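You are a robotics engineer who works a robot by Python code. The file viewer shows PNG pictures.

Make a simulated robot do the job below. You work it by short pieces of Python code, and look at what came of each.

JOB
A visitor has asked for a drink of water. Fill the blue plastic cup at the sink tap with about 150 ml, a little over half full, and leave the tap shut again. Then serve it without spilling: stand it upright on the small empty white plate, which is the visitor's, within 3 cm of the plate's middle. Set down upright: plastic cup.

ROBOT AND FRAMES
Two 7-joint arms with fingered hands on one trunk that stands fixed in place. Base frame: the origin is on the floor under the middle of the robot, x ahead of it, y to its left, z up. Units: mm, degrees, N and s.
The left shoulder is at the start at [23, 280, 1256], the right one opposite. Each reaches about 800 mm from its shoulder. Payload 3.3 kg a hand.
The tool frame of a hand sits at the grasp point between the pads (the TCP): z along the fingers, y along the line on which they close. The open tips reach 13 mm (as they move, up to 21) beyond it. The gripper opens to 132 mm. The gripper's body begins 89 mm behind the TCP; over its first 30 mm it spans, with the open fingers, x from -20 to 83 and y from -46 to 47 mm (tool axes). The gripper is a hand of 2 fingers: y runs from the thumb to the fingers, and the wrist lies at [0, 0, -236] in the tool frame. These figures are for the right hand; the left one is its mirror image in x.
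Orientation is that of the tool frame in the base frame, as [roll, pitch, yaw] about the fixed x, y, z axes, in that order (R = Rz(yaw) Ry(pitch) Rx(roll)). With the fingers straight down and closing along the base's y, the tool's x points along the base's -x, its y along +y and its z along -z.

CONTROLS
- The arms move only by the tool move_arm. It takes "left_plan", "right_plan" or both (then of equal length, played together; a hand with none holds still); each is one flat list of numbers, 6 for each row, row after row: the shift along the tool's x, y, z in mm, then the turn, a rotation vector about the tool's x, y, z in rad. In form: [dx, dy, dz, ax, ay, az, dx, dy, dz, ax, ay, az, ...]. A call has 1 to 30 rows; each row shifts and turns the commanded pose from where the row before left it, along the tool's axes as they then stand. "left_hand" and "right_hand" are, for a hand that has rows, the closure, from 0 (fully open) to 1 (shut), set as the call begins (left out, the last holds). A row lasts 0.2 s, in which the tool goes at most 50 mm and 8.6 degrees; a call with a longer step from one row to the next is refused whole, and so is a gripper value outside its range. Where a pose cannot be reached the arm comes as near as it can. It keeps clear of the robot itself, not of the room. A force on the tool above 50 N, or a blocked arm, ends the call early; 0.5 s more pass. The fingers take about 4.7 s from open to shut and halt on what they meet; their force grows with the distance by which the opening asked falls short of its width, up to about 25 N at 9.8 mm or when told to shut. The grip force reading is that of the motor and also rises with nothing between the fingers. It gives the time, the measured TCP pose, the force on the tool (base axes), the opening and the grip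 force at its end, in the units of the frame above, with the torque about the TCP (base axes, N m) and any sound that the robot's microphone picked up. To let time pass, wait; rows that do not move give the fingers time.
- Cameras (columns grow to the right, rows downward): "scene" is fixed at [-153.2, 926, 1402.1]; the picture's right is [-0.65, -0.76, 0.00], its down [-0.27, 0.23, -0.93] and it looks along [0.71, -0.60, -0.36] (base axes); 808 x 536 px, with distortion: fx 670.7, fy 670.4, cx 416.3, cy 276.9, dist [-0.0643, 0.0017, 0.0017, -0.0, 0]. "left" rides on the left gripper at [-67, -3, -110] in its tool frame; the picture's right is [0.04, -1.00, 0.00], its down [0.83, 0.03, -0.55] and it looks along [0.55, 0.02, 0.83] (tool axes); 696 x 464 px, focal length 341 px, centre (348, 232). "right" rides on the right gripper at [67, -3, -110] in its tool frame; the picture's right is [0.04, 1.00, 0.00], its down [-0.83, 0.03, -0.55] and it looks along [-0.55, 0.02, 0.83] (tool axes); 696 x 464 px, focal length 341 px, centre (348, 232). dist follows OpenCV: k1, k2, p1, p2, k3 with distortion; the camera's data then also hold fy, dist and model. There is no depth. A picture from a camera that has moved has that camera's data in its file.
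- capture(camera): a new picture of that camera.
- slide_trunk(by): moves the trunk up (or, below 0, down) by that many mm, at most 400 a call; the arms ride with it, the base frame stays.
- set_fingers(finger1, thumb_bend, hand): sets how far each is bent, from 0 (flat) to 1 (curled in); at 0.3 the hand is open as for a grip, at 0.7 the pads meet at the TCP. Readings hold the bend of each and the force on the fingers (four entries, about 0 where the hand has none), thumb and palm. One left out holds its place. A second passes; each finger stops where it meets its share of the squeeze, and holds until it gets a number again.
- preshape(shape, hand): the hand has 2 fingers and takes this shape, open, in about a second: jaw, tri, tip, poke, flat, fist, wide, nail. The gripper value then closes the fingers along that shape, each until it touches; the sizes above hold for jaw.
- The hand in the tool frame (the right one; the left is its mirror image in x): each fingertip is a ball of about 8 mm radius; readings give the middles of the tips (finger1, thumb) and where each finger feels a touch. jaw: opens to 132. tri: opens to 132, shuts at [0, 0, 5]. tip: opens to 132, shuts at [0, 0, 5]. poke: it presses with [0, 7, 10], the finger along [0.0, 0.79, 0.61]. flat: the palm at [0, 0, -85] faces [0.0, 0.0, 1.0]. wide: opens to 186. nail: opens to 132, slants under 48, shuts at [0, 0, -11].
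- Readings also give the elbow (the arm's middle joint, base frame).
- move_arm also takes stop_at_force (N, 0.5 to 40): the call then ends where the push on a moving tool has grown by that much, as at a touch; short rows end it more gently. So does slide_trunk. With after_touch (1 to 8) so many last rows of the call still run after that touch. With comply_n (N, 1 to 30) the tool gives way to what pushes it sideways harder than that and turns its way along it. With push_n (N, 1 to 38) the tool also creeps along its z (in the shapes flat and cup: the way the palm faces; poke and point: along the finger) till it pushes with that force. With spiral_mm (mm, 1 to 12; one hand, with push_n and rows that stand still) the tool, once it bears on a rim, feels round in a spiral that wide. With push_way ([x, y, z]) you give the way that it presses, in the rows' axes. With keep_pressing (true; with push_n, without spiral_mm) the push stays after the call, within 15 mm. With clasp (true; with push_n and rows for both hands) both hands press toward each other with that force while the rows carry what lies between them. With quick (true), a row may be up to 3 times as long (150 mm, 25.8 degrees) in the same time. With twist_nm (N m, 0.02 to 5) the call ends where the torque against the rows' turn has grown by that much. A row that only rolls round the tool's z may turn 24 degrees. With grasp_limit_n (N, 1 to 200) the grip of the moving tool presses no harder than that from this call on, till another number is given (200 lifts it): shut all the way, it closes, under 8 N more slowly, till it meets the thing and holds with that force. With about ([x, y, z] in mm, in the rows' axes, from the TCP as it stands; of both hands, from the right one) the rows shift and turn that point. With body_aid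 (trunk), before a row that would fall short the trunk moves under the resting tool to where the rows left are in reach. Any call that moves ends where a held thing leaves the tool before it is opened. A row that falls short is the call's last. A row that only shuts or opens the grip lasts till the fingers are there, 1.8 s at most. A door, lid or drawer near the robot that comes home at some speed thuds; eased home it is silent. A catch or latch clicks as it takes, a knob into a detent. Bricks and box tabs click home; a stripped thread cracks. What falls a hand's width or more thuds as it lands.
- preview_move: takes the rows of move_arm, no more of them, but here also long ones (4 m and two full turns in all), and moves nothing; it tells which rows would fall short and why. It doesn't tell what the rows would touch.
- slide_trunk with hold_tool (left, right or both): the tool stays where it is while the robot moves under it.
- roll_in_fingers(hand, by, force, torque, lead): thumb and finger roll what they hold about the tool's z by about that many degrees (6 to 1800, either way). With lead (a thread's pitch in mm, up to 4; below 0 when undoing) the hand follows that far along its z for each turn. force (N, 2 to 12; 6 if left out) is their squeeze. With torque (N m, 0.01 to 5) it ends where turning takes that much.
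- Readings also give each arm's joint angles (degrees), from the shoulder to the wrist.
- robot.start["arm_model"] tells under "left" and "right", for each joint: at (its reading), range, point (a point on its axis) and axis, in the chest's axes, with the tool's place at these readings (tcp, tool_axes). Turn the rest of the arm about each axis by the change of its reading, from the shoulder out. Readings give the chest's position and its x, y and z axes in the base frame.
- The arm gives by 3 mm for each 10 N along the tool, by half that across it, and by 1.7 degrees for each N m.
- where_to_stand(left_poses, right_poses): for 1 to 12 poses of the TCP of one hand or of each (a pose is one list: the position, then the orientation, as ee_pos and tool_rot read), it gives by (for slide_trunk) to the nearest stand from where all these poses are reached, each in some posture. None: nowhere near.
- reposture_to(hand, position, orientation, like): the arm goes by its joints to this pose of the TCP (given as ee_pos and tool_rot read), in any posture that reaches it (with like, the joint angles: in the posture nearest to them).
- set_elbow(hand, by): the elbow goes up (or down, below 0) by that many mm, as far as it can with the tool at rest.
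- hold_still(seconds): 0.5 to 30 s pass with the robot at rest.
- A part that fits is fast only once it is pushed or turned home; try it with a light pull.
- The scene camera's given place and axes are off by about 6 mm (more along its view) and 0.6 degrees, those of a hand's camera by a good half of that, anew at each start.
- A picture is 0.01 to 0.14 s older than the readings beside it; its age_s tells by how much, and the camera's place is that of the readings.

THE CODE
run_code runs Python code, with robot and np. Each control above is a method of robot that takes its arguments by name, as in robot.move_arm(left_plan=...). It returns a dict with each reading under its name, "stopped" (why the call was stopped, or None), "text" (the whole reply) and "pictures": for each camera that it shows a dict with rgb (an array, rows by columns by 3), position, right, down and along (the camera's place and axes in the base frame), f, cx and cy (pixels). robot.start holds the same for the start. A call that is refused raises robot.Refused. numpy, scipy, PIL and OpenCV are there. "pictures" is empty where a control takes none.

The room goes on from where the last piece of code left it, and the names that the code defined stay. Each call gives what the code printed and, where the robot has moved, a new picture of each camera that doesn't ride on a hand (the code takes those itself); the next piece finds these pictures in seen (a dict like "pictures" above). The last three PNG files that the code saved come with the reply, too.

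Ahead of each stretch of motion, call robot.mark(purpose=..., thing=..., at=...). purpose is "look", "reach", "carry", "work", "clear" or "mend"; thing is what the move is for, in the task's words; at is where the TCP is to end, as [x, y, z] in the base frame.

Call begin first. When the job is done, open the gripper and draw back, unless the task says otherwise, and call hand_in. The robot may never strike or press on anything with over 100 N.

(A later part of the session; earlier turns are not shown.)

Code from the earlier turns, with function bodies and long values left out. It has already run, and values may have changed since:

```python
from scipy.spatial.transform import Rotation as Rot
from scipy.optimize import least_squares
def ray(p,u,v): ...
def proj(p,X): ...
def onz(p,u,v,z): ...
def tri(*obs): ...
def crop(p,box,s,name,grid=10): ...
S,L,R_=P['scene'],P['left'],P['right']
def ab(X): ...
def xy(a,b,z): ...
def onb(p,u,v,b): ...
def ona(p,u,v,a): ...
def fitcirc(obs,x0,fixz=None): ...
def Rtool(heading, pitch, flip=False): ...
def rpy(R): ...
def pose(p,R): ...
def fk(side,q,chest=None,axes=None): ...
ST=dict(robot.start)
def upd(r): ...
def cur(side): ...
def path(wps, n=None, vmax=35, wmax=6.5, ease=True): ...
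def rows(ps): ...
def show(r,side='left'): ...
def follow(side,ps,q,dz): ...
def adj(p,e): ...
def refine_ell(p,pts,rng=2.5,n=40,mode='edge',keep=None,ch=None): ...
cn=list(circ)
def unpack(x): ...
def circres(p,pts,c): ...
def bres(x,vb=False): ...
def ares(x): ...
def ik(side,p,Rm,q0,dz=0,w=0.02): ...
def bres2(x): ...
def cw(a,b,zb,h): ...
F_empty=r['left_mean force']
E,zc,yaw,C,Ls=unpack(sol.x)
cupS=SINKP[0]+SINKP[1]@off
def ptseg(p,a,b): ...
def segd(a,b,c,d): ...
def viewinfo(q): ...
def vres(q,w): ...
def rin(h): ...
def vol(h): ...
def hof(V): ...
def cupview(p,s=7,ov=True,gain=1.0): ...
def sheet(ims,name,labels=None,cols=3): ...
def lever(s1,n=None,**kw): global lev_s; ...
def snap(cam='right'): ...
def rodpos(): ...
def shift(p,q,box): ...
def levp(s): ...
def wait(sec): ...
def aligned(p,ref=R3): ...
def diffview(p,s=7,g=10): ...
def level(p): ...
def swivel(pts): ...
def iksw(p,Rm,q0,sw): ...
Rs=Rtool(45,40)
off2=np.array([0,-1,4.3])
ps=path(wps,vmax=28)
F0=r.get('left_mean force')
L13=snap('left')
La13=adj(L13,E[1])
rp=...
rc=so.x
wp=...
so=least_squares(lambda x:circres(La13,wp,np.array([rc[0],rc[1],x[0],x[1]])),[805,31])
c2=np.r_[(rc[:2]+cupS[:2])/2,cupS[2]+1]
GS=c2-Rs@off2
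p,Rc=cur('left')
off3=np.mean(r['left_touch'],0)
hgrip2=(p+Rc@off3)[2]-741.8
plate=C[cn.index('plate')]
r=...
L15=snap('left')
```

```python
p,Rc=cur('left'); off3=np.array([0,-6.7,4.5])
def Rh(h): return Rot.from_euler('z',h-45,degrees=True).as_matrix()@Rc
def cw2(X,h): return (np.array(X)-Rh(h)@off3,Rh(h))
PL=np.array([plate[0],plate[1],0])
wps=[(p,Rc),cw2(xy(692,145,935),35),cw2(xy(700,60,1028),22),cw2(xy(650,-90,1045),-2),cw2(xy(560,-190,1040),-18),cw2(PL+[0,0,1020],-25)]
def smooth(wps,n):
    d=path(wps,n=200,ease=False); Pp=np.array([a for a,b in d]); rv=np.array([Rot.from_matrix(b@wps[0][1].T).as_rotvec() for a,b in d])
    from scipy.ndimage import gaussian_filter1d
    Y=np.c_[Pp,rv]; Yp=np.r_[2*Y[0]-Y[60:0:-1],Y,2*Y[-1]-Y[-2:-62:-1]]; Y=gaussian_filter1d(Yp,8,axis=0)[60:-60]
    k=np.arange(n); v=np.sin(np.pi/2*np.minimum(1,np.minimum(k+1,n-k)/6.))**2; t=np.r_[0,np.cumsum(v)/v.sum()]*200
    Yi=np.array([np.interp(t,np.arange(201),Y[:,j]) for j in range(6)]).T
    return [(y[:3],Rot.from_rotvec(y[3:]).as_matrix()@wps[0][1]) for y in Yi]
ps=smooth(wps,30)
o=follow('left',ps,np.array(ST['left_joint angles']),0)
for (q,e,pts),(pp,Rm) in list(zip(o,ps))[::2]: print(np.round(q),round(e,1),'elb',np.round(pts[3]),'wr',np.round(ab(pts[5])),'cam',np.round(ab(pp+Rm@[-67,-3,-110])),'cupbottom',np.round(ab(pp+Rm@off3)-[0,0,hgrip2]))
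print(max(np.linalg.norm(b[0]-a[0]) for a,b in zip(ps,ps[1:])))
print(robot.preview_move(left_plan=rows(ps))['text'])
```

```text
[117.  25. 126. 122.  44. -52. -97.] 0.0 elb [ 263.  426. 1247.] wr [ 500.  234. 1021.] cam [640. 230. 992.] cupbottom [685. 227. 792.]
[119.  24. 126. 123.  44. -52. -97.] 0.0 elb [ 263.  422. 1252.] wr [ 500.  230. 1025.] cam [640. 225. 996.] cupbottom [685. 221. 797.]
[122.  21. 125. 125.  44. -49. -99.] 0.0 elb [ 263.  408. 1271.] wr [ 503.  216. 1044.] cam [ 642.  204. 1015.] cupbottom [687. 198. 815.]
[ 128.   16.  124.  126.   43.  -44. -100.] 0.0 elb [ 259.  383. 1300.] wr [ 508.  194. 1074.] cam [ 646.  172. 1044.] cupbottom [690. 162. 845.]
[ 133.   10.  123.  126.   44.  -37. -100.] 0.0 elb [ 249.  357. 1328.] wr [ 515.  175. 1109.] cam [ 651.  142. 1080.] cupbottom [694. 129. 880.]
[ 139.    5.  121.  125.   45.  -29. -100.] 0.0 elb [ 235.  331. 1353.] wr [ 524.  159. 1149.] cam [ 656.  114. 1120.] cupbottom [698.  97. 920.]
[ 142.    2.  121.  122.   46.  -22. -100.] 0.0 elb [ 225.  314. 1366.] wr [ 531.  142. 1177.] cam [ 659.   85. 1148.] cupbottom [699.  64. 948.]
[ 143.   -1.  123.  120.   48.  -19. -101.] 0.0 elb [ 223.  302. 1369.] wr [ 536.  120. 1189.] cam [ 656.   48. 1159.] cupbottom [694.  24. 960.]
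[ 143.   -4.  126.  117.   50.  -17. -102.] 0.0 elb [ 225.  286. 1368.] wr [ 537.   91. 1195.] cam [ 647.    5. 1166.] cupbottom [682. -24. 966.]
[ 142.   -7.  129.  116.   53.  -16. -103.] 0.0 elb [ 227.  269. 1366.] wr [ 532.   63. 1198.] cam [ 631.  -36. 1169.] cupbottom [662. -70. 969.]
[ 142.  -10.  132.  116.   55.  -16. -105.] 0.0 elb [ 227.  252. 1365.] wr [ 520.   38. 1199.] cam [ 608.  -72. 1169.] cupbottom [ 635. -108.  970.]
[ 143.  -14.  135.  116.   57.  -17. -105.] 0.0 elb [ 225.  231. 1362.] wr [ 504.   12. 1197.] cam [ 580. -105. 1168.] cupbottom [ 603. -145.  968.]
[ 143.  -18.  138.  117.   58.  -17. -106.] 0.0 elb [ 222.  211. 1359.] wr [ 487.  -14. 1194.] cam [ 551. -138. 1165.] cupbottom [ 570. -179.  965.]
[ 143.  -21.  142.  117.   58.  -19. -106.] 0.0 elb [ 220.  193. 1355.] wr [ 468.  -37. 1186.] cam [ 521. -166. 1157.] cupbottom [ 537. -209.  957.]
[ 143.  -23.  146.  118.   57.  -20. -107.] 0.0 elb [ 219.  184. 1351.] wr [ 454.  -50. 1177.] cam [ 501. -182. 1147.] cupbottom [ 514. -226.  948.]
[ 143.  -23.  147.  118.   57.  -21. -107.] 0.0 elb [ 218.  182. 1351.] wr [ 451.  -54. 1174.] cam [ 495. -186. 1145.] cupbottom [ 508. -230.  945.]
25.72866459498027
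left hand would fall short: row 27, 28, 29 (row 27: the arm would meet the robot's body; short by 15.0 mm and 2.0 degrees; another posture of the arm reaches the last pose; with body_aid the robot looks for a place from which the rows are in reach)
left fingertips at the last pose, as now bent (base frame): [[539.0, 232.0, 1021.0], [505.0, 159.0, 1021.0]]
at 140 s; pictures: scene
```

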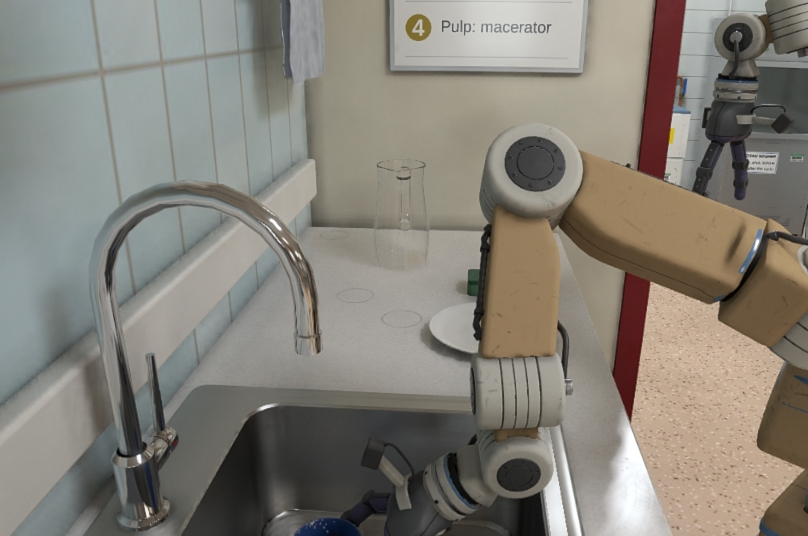

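```python
opts={}
for hf in [-45,-60,-70]:
    wps=[(p,Rc),cw2(xy(692,145,935),33),cw2(xy(700,60,1028),16),cw2(xy(650,-90,1045),16+(hf-16)*.43),cw2(xy(560,-190,1040),16+(hf-16)*.81),cw2(PL+[0,0,1020],hf)]
    ps=smooth(wps,30); opts[hf]=ps; fin=cw2(PL+[0,0,990],hf)
    o=follow('left',ps+[fin],np.array(ST['left_joint angles']),0)
    print(hf,'min wrist/j5-spout',min(ptseg(pts[j],xy(686,229,1116),xy(686,229,1200)) for q,e,pts in o for j in(4,5,6)))
    for (q,e,pts) in o[10::5]+o[-1:]: print(np.round(q),round(e,1),'elb',np.round(pts[3]),'wr',np.round(ab(pts[5])))
    print(robot.preview_move(left_plan=rows(ps[:-2]+[ps[-1],fin]))['text'])
```

```text
-45 min wrist/j5-spout 138.60174597492616
[ 139.    9.  119.  123.   50.  -27. -108.] 0.0 elb [ 230.  349. 1352.] wr [ 529.  172. 1149.]
[ 143.    4.  123.  115.   55.  -15. -111.] 0.0 elb [ 222.  323. 1368.] wr [ 551.  123. 1192.]
[ 141.   -2.  130.  110.   63.  -10. -115.] 0.0 elb [ 232.  291. 1362.] wr [ 546.   54. 1199.]
[ 138.   -8.  137.  105.   71.   -8. -121.] 0.0 elb [ 245.  258. 1347.] wr [ 527.  -12. 1191.]
[ 134.  -12.  140.  103.   75.   -8. -125.] 0.0 elb [ 256.  241. 1331.] wr [ 515.  -45. 1174.]
[ 130.  -11.  141.  103.   73.  -12. -128.] 0.0 elb [ 268.  245. 1315.] wr [ 515.  -45. 1144.]
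every row is in reach
left fingertips at the last pose, as now bent (base frame): [[550.0, 223.0, 992.0], [493.0, 167.0, 992.0]]
-60 min wrist/j5-spout 139.2098277935798
[ 140.    7.  119.  122.   51.  -24. -108.] 0.0 elb [ 228.  344. 1357.] wr [ 532.  168. 1159.]
[ 143.    5.  124.  112.   58.  -12. -115.] 0.0 elb [ 222.  330. 1366.] wr [ 559.  120. 1194.]
[ 140.    3.  131.  103.   67.   -4. -122.] 0.0 elb [ 235.  319. 1355.] wr [ 568.   59. 1198.]
[ 134.    0.  139.   92.   76.    2. -127.] 0.0 elb [ 257.  302. 1333.] wr [ 568.  -12. 1191.]
[ 129.   -2.  142.   86.   80.    4. -129.] 0.0 elb [ 273.  290. 1311.] wr [ 562.  -53. 1174.]
[ 126.   -1.  144.   86.   78.    2. -132.] 0.0 elb [ 282.  293. 1296.] wr [ 562.  -53. 1144.]
every row is in reach
left fingertips at the last pose, as now bent (base frame): [[556.0, 215.0, 992.0], [487.0, 175.0, 991.0]]
-70 min wrist/j5-spout 139.19230400300114
[ 141.    7.  119.  121.   52.  -22. -109.] 0.0 elb [ 224.  340. 1361.] wr [ 536.  163. 1169.]
[ 143.    7.  125.  110.   60.   -9. -118.] 0.0 elb [ 221.  339. 1364.] wr [ 567.  117. 1195.]
[ 139.    7.  133.   98.   70.    1. -125.] 0.0 elb [ 237.  339. 1349.] wr [ 586.   59. 1198.]
[ 131.    6.  142.   81.   79.   10. -127.] 0.0 elb [ 265.  330. 1316.] wr [ 595.  -19. 1190.]
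[ 124.    5.  147.   70.   84.   13. -127.] 0.0 elb [ 284.  322. 1287.] wr [ 592.  -65. 1174.]
[ 121.    5.  147.   71.   83.   11. -130.] 0.0 elb [ 292.  321. 1271.] wr [ 592.  -65. 1144.]
every row is in reach
left fingertips at the last pose, as now bent (base frame): [[559.0, 209.0, 992.0], [484.0, 182.0, 992.0]]
at 140 s; pictures: scene
```

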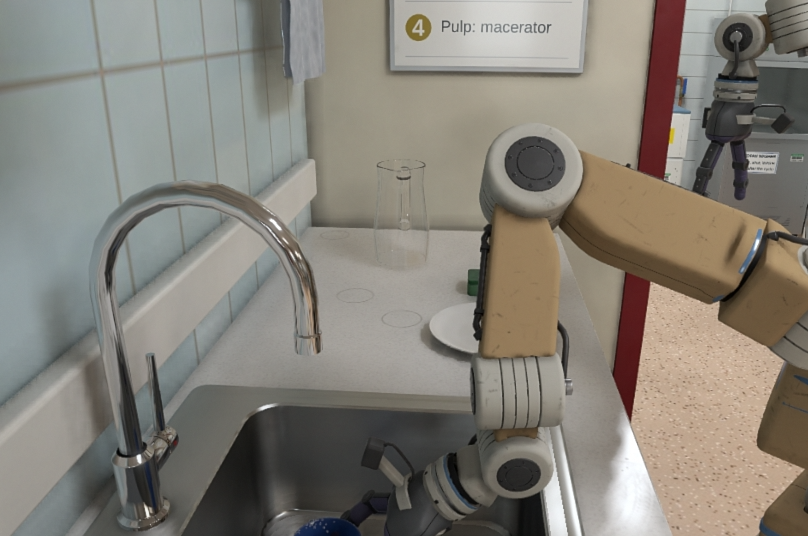

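```python
hf=-50
wps=[(p,Rc),cw2(xy(692,145,935),33),cw2(xy(700,60,1028),16),cw2(xy(650,-90,1045),16+(hf-16)*.43),cw2(xy(560,-190,1040),16+(hf-16)*.81),cw2(PL+[0,0,1018],hf)]
ps=smooth(wps,30); pv=robot.preview_move(left_plan=rows(ps))['text']; print(pv)
if 'every row' in pv:
    robot.mark(purpose='carry',thing='blue plastic cup to the small white plate',at=[float(v) for v in cw2(PL+[0,0,996],hf)[0]])
    r=upd(robot.move_arm(left_plan=rows(ps))); show(r)
    L16=snap('left'); R16=snap('right'); crop(L16,(0,0,696,464),2,'a.png',50); crop(R16,(0,0,696,464),2,'b.png',50)
    p,Rn=cur('left'); print('cup',p+Rn@off3,'plate',plate)
```

```text
every row is in reach
left fingertips at the last pose, as now bent (base frame): [[552.0, 221.0, 1020.0], [491.0, 170.0, 1019.0]]
t 146.3 stopped None
left {'ee_pos': [524.8, 204.0, 1021.4], 'tool_rot': [-179.9, 50.3, 130.0], 'ft_force': [0.1, 0.0, -2.6], 'torque': [0.06, -0.03, 0.01], 'width': 63.0, 'finger_force': 10.0, 'shape': 'jaw', 'bend': [0.55, 0.47], 'finger forces': [9.7, 0.0, 0.0, 0.0, 9.6, 0.0], 'fingertips': [[-0.4, 33.4, 5.1], [0.5, -46.8, 5.3]], 'touch': [[-0.2, 28.1, 5.4], [0.3, -40.7, 4.1]], 'joint angles': [133.6, -7.9, 140.9, 99.3, 75.8, -4.2, -127.9], 'elbow': [261.1, 256.1, 1330.4]} ab [ 515.339 -226.84  1021.4  ]
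{"left joints allow a turn about the tool's z of": [40.0, -300.0], 'trunk travel left (down, up)': [-436.0, 325.0], 'chest position': [13.1, 0.8, 1155.0], 'chest axes': [[0.9991, -0.0001, -0.0414], [0.0, 1.0, -0.0009], [0.0414, 0.0009, 0.9991]]}
cup [ 521.881  197.043 1018.533] plate [521.699 196.558 935.246  99.312]
at 146 s; pictures: scene, a.png, b.png
```

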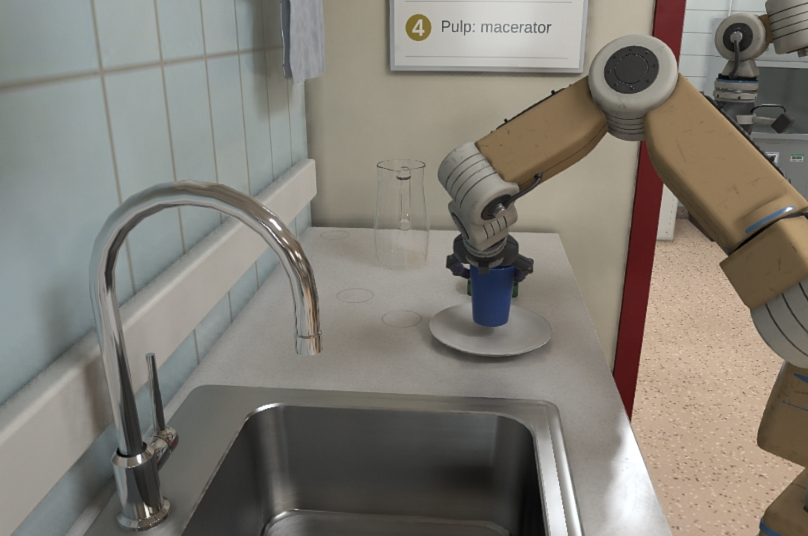

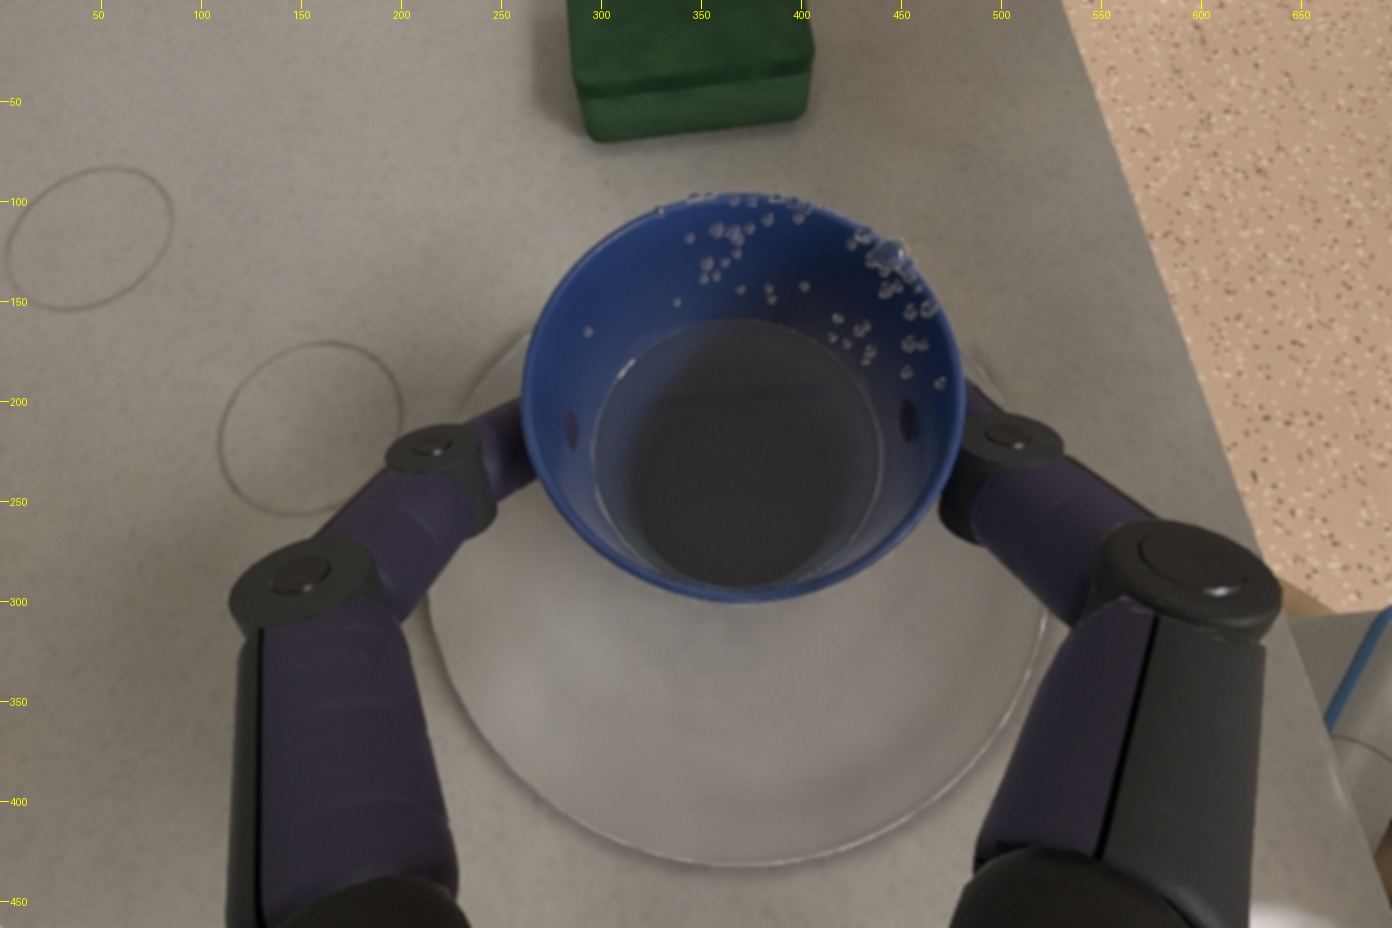

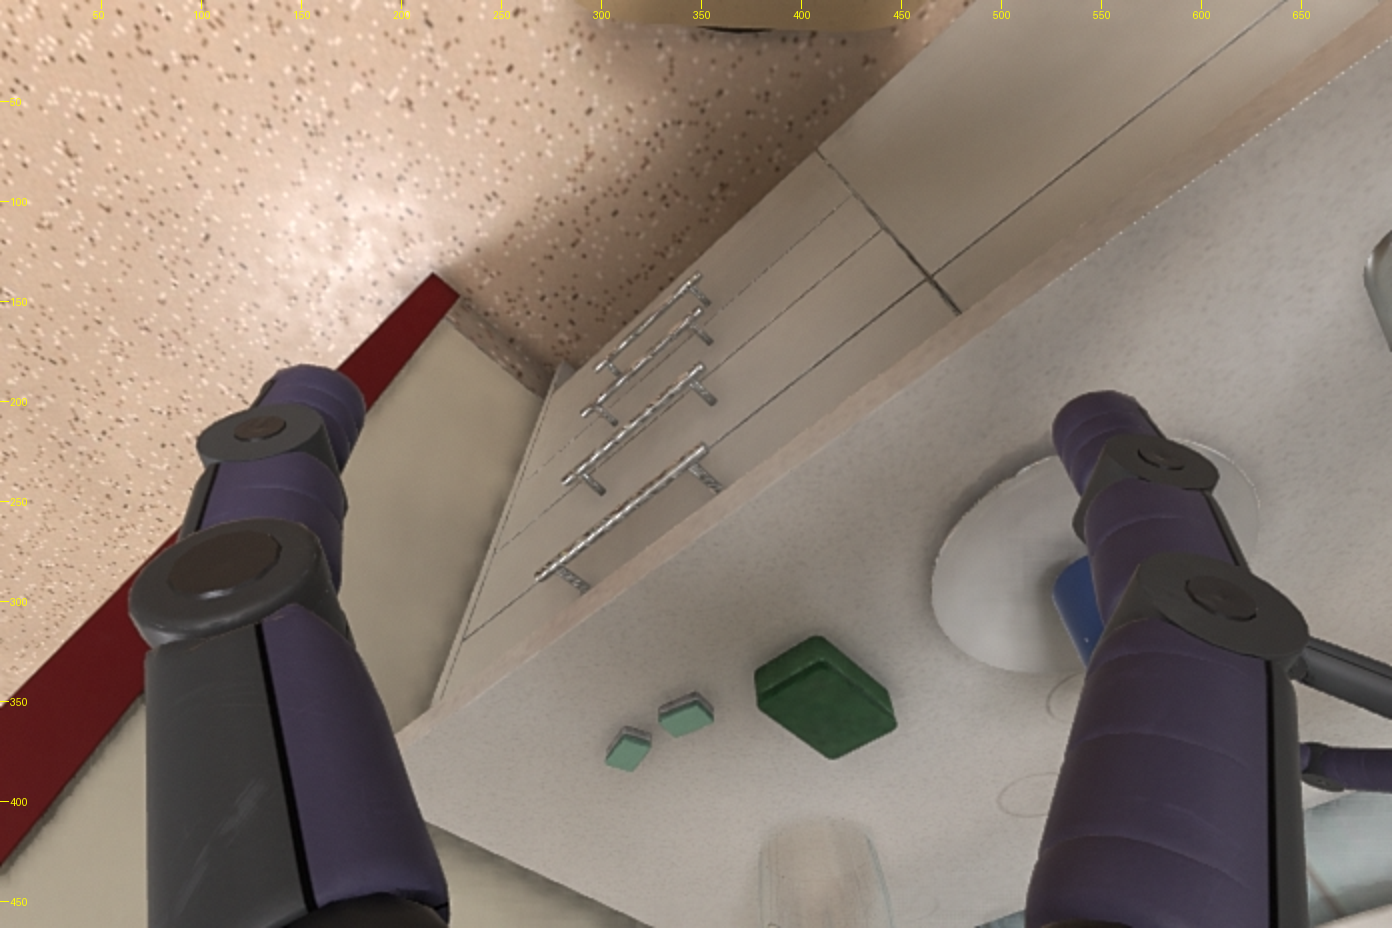

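```python
pp=[(213,295),(232,350),(275,403),(365,433),(450,411),(500,365),(522,310),(240,190),(261,168),(490,184),(503,200)]
so=least_squares(lambda x:circres(adj(L16,E[1]),pp,np.array([x[0],x[1],935.2,x[2]])),[521,196,99]); print('plate',so.x,np.std(so.fun))
d=so.x[:2]-(p+Rn@off3)[:2]; print('offset',d)
if np.linalg.norm(d)<10:
    dn=(p+Rn@off3)[2]-hgrip2-912
    ps=path([(p,Rn),(p-[0,0,dn],Rn)],n=int(np.ceil(dn/2.5)),ease=False)
    r=upd(robot.move_arm(left_plan=rows(ps),stop_at_force=3.0)); show(r)
    p,Rn=cur('left');print('cup bottom',(p+Rn@off3)[2]-hgrip2)
    L17=snap('left'); crop(L17,(0,0,696,464),2,'a.png',50); S17=snap('scene'); crop(S17,(410,240,570,370),7,'b.png')
```

```text
plate [521.158 197.114  98.998] 0.7707803242037006
offset [-0.724  0.071]
t 149.5 stopped stopped in row 13 (left hand): the force on the tool changed by as much as was asked; the commanded pose now lies on the row's line, as far along as the tool got
left {'ee_pos': [524.0, 203.0, 996.2], 'tool_rot': [-179.9, 50.3, 130.0], 'ft_force': [-1.0, 0.2, -0.1], 'torque': [0.06, -0.03, 0.02], 'width': 62.9, 'finger_force': 9.6, 'shape': 'jaw', 'bend': [0.55, 0.47], 'finger forces': [9.6, 0.0, 0.1, 0.0, 9.8, 0.1], 'fingertips': [[-0.4, 33.4, 5.1], [0.5, -46.8, 5.3]], 'touch': [[0.6, 27.0, 5.2], [-0.5, -41.0, 4.2]], 'joint angles': [130.8, -6.8, 142.6, 100.1, 74.3, -6.3, -131.2], 'elbow': [270.9, 261.2, 1319.0]} ab [ 514.067 -226.981  996.2  ]
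{"left joints allow a turn about the tool's z of": [40.0, -300.0], 'trunk travel left (down, up)': [-436.0, 325.0], 'chest position': [12.2, 1.0, 1154.0], 'chest axes': [[0.9991, 0.0, -0.0415], [0.0, 1.0, -0.0008], [0.0415, 0.0008, 0.9991]], 'stopped in row 13 (left hand)': "the force on the tool changed by as much as was asked; the commanded pose now lies on the row's line, as far along as the tool got"}
cup bottom 918.2711778657506
at 149 s; pictures: scene, a.png, b.png
```

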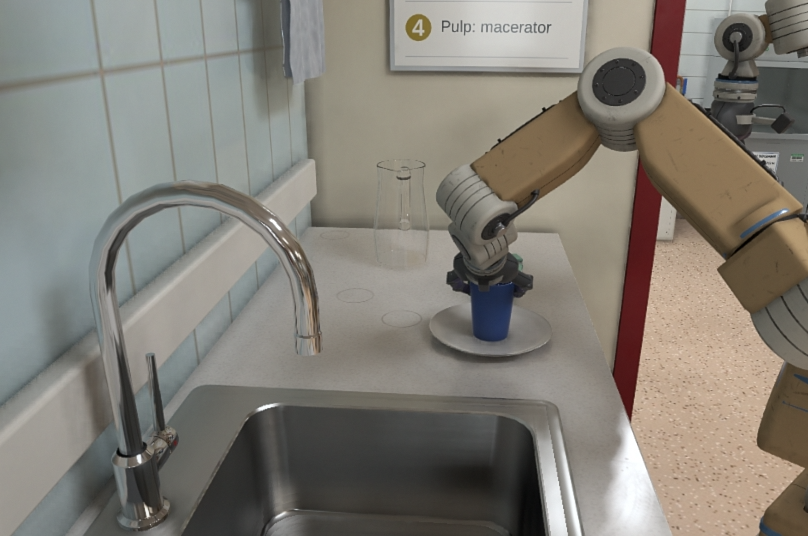

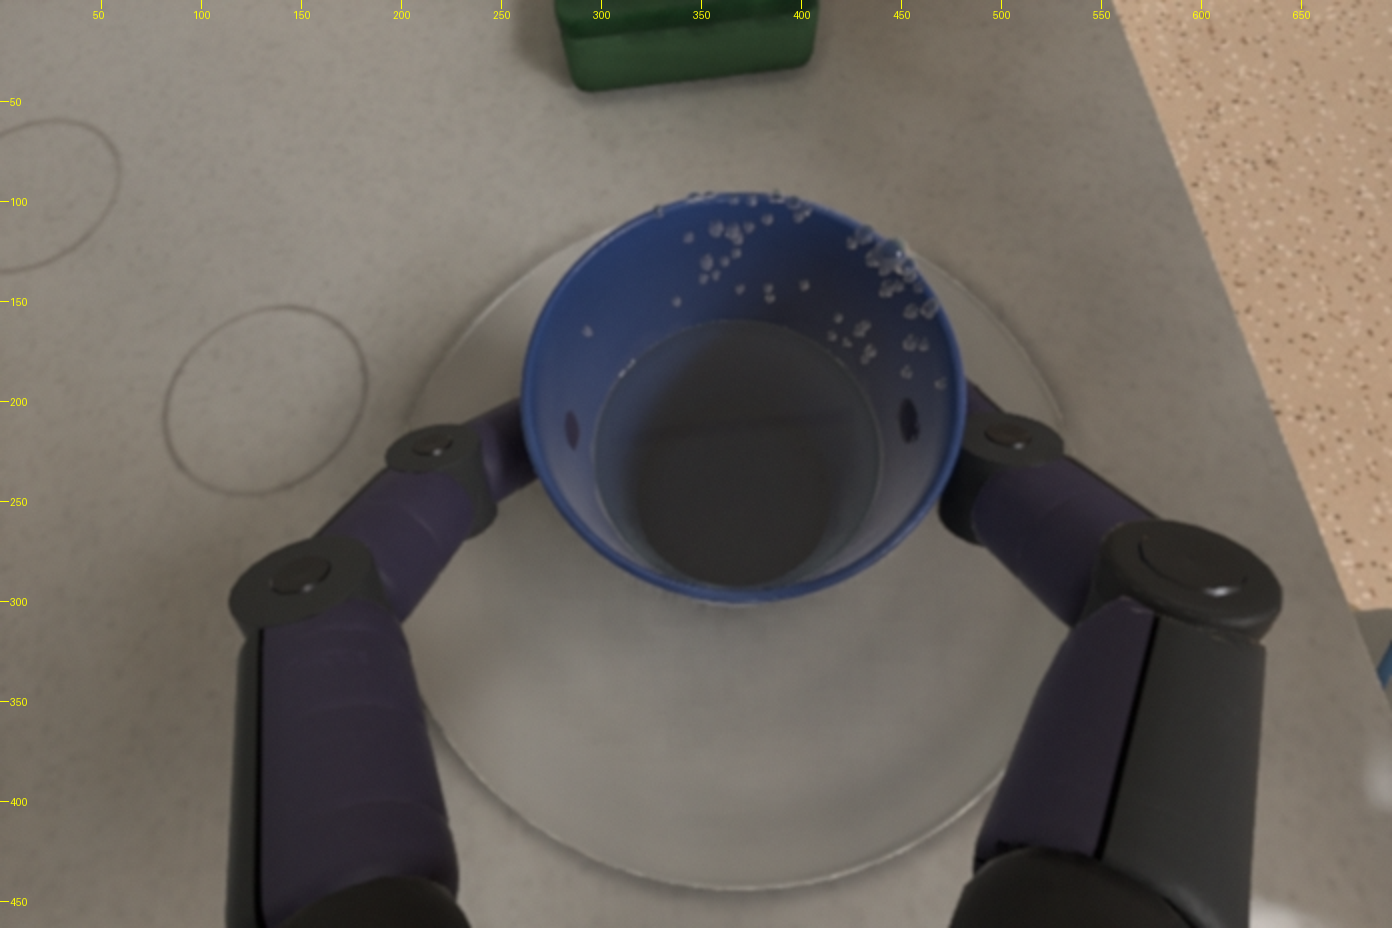

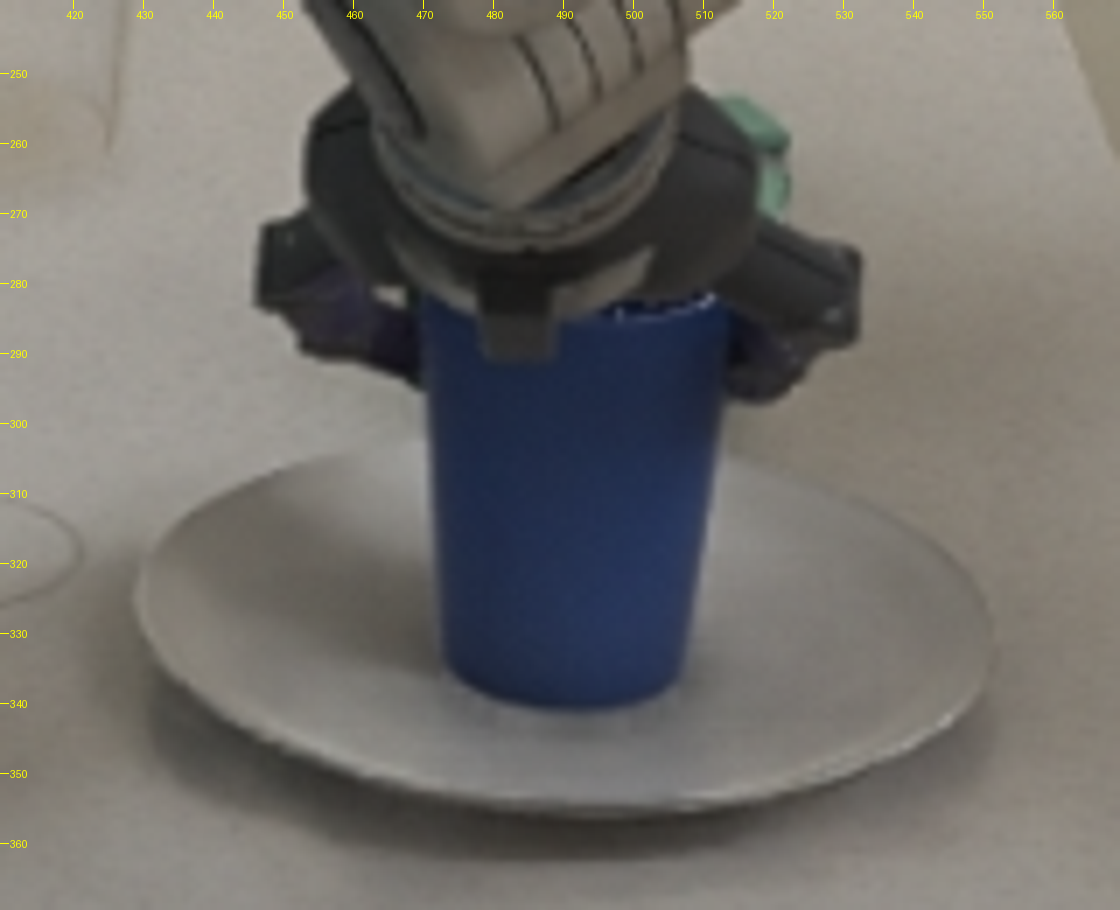

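```python
p,Rn=cur('left'); END=p-135*Rn[:,2]+[0,0,25]
ps=path([(p,Rn),(END,Rn)],vmax=25); pv=robot.preview_move(left_plan=rows(ps))['text']; print(pv)
robot.mark(purpose='clear',thing='blue plastic cup',at=[float(v) for v in END])
r=upd(robot.move_arm(left_plan=[0.]*6,left_hand=0.15)); print(r['left_width'],r['stopped'])
if 'every row' in pv and r['left_width']>95:
    r=upd(robot.move_arm(left_plan=rows(ps),left_hand=0.0)); show(r)
L18=snap('left'); crop(L18,(0,0,696,464),2,'a.png',50); S18=snap('scene'); crop(S18,(0,0,808,536),2,'b.png',50)
print('lever shift',shift(S,S18,(140,346,160,362)),'spout',shift(S,S18,(290,325,326,358)),'jug',shift(S,S18,(372,155,410,200)))
```

```text
every row is in reach
left fingertips at the last pose, as now bent (base frame): [[485.0, 301.0, 1104.0], [423.0, 250.0, 1103.0]]
112.4 None
t 153.2 stopped None
left {'ee_pos': [457.9, 283.3, 1106.5], 'tool_rot': [-179.9, 50.5, 129.7], 'ft_force': [-0.2, -0.3, 0.2], 'torque': [0.03, 0.0, -0.01], 'width': 131.7, 'finger_force': 0.0, 'shape': 'jaw', 'bend': [0.3, 0.3], 'finger forces': [0.0, 0.1, 0.0, 0.0, 0.0, 0.1], 'fingertips': [[0.1, 73.9, 5.0], [-0.4, -75.0, 5.4]], 'joint angles': [152.4, 3.8, 133.7, 107.4, 78.0, 17.4, -135.2], 'elbow': [188.6, 318.0, 1396.9]} ab [ 524.108 -123.461 1106.5  ]
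{"left joints allow a turn about the tool's z of": [30.0, -310.0], 'trunk travel left (down, up)': [-436.0, 325.0], 'chest position': [11.3, 1.2, 1153.2], 'chest axes': [[0.9992, 0.0, -0.0412], [0.0, 1.0, -0.0013], [0.0412, 0.0013, 0.9992]]}
lever shift (array([0., 0.]), 0.998) spout (array([0., 0.]), 0.964) jug (array([0., 0.]), 0.977)
at 153 s; pictures: scene, a.png, b.png
```

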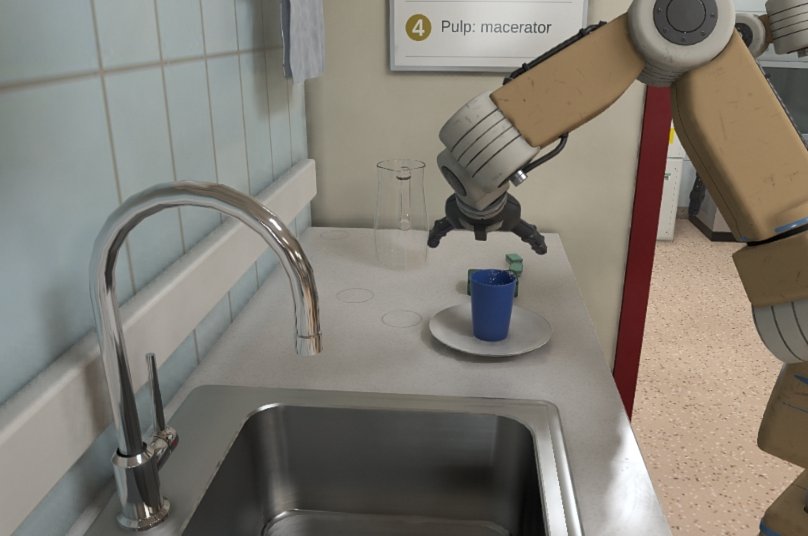

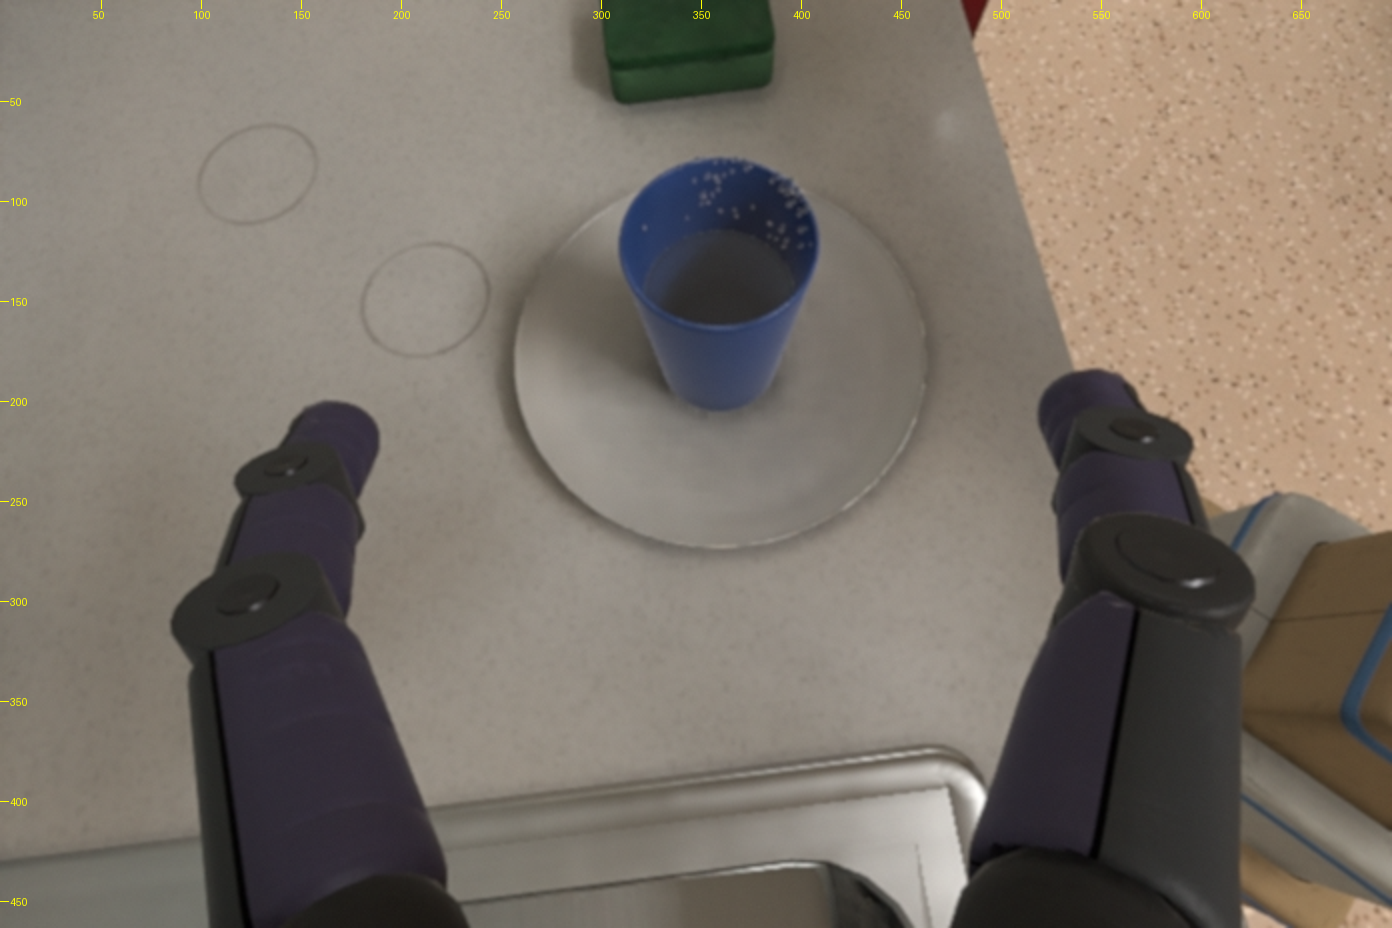

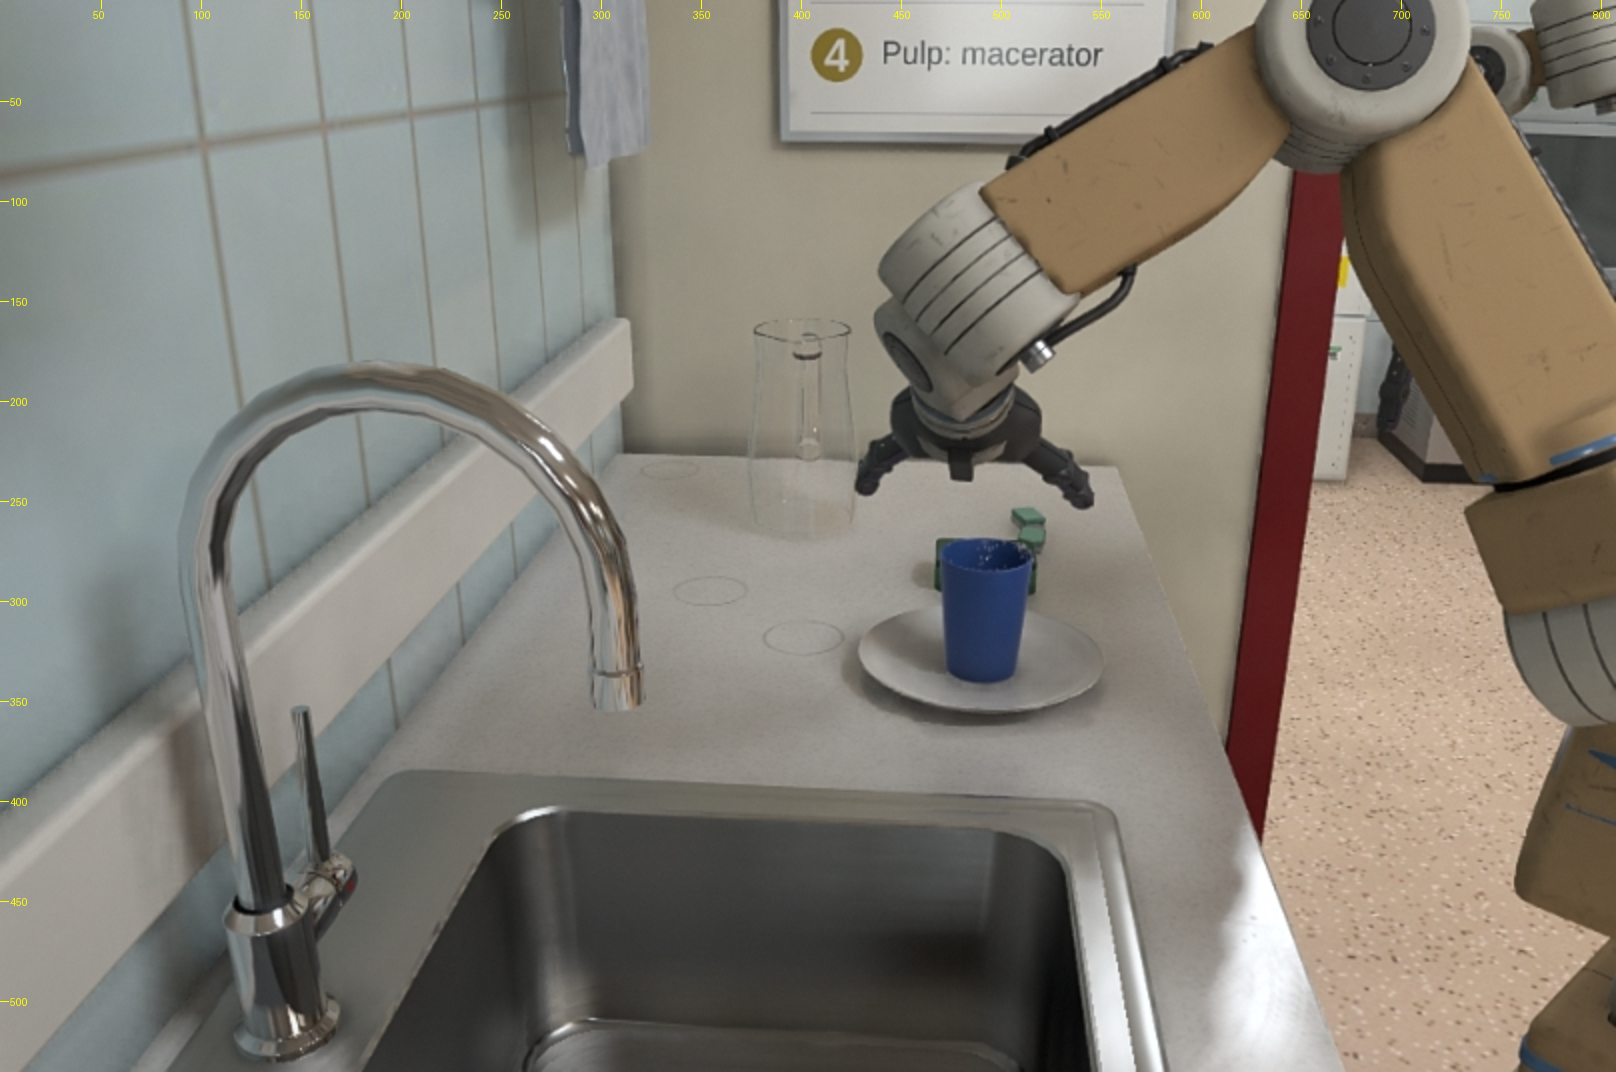

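Request:
hand_in()

```text
Handed in.
```

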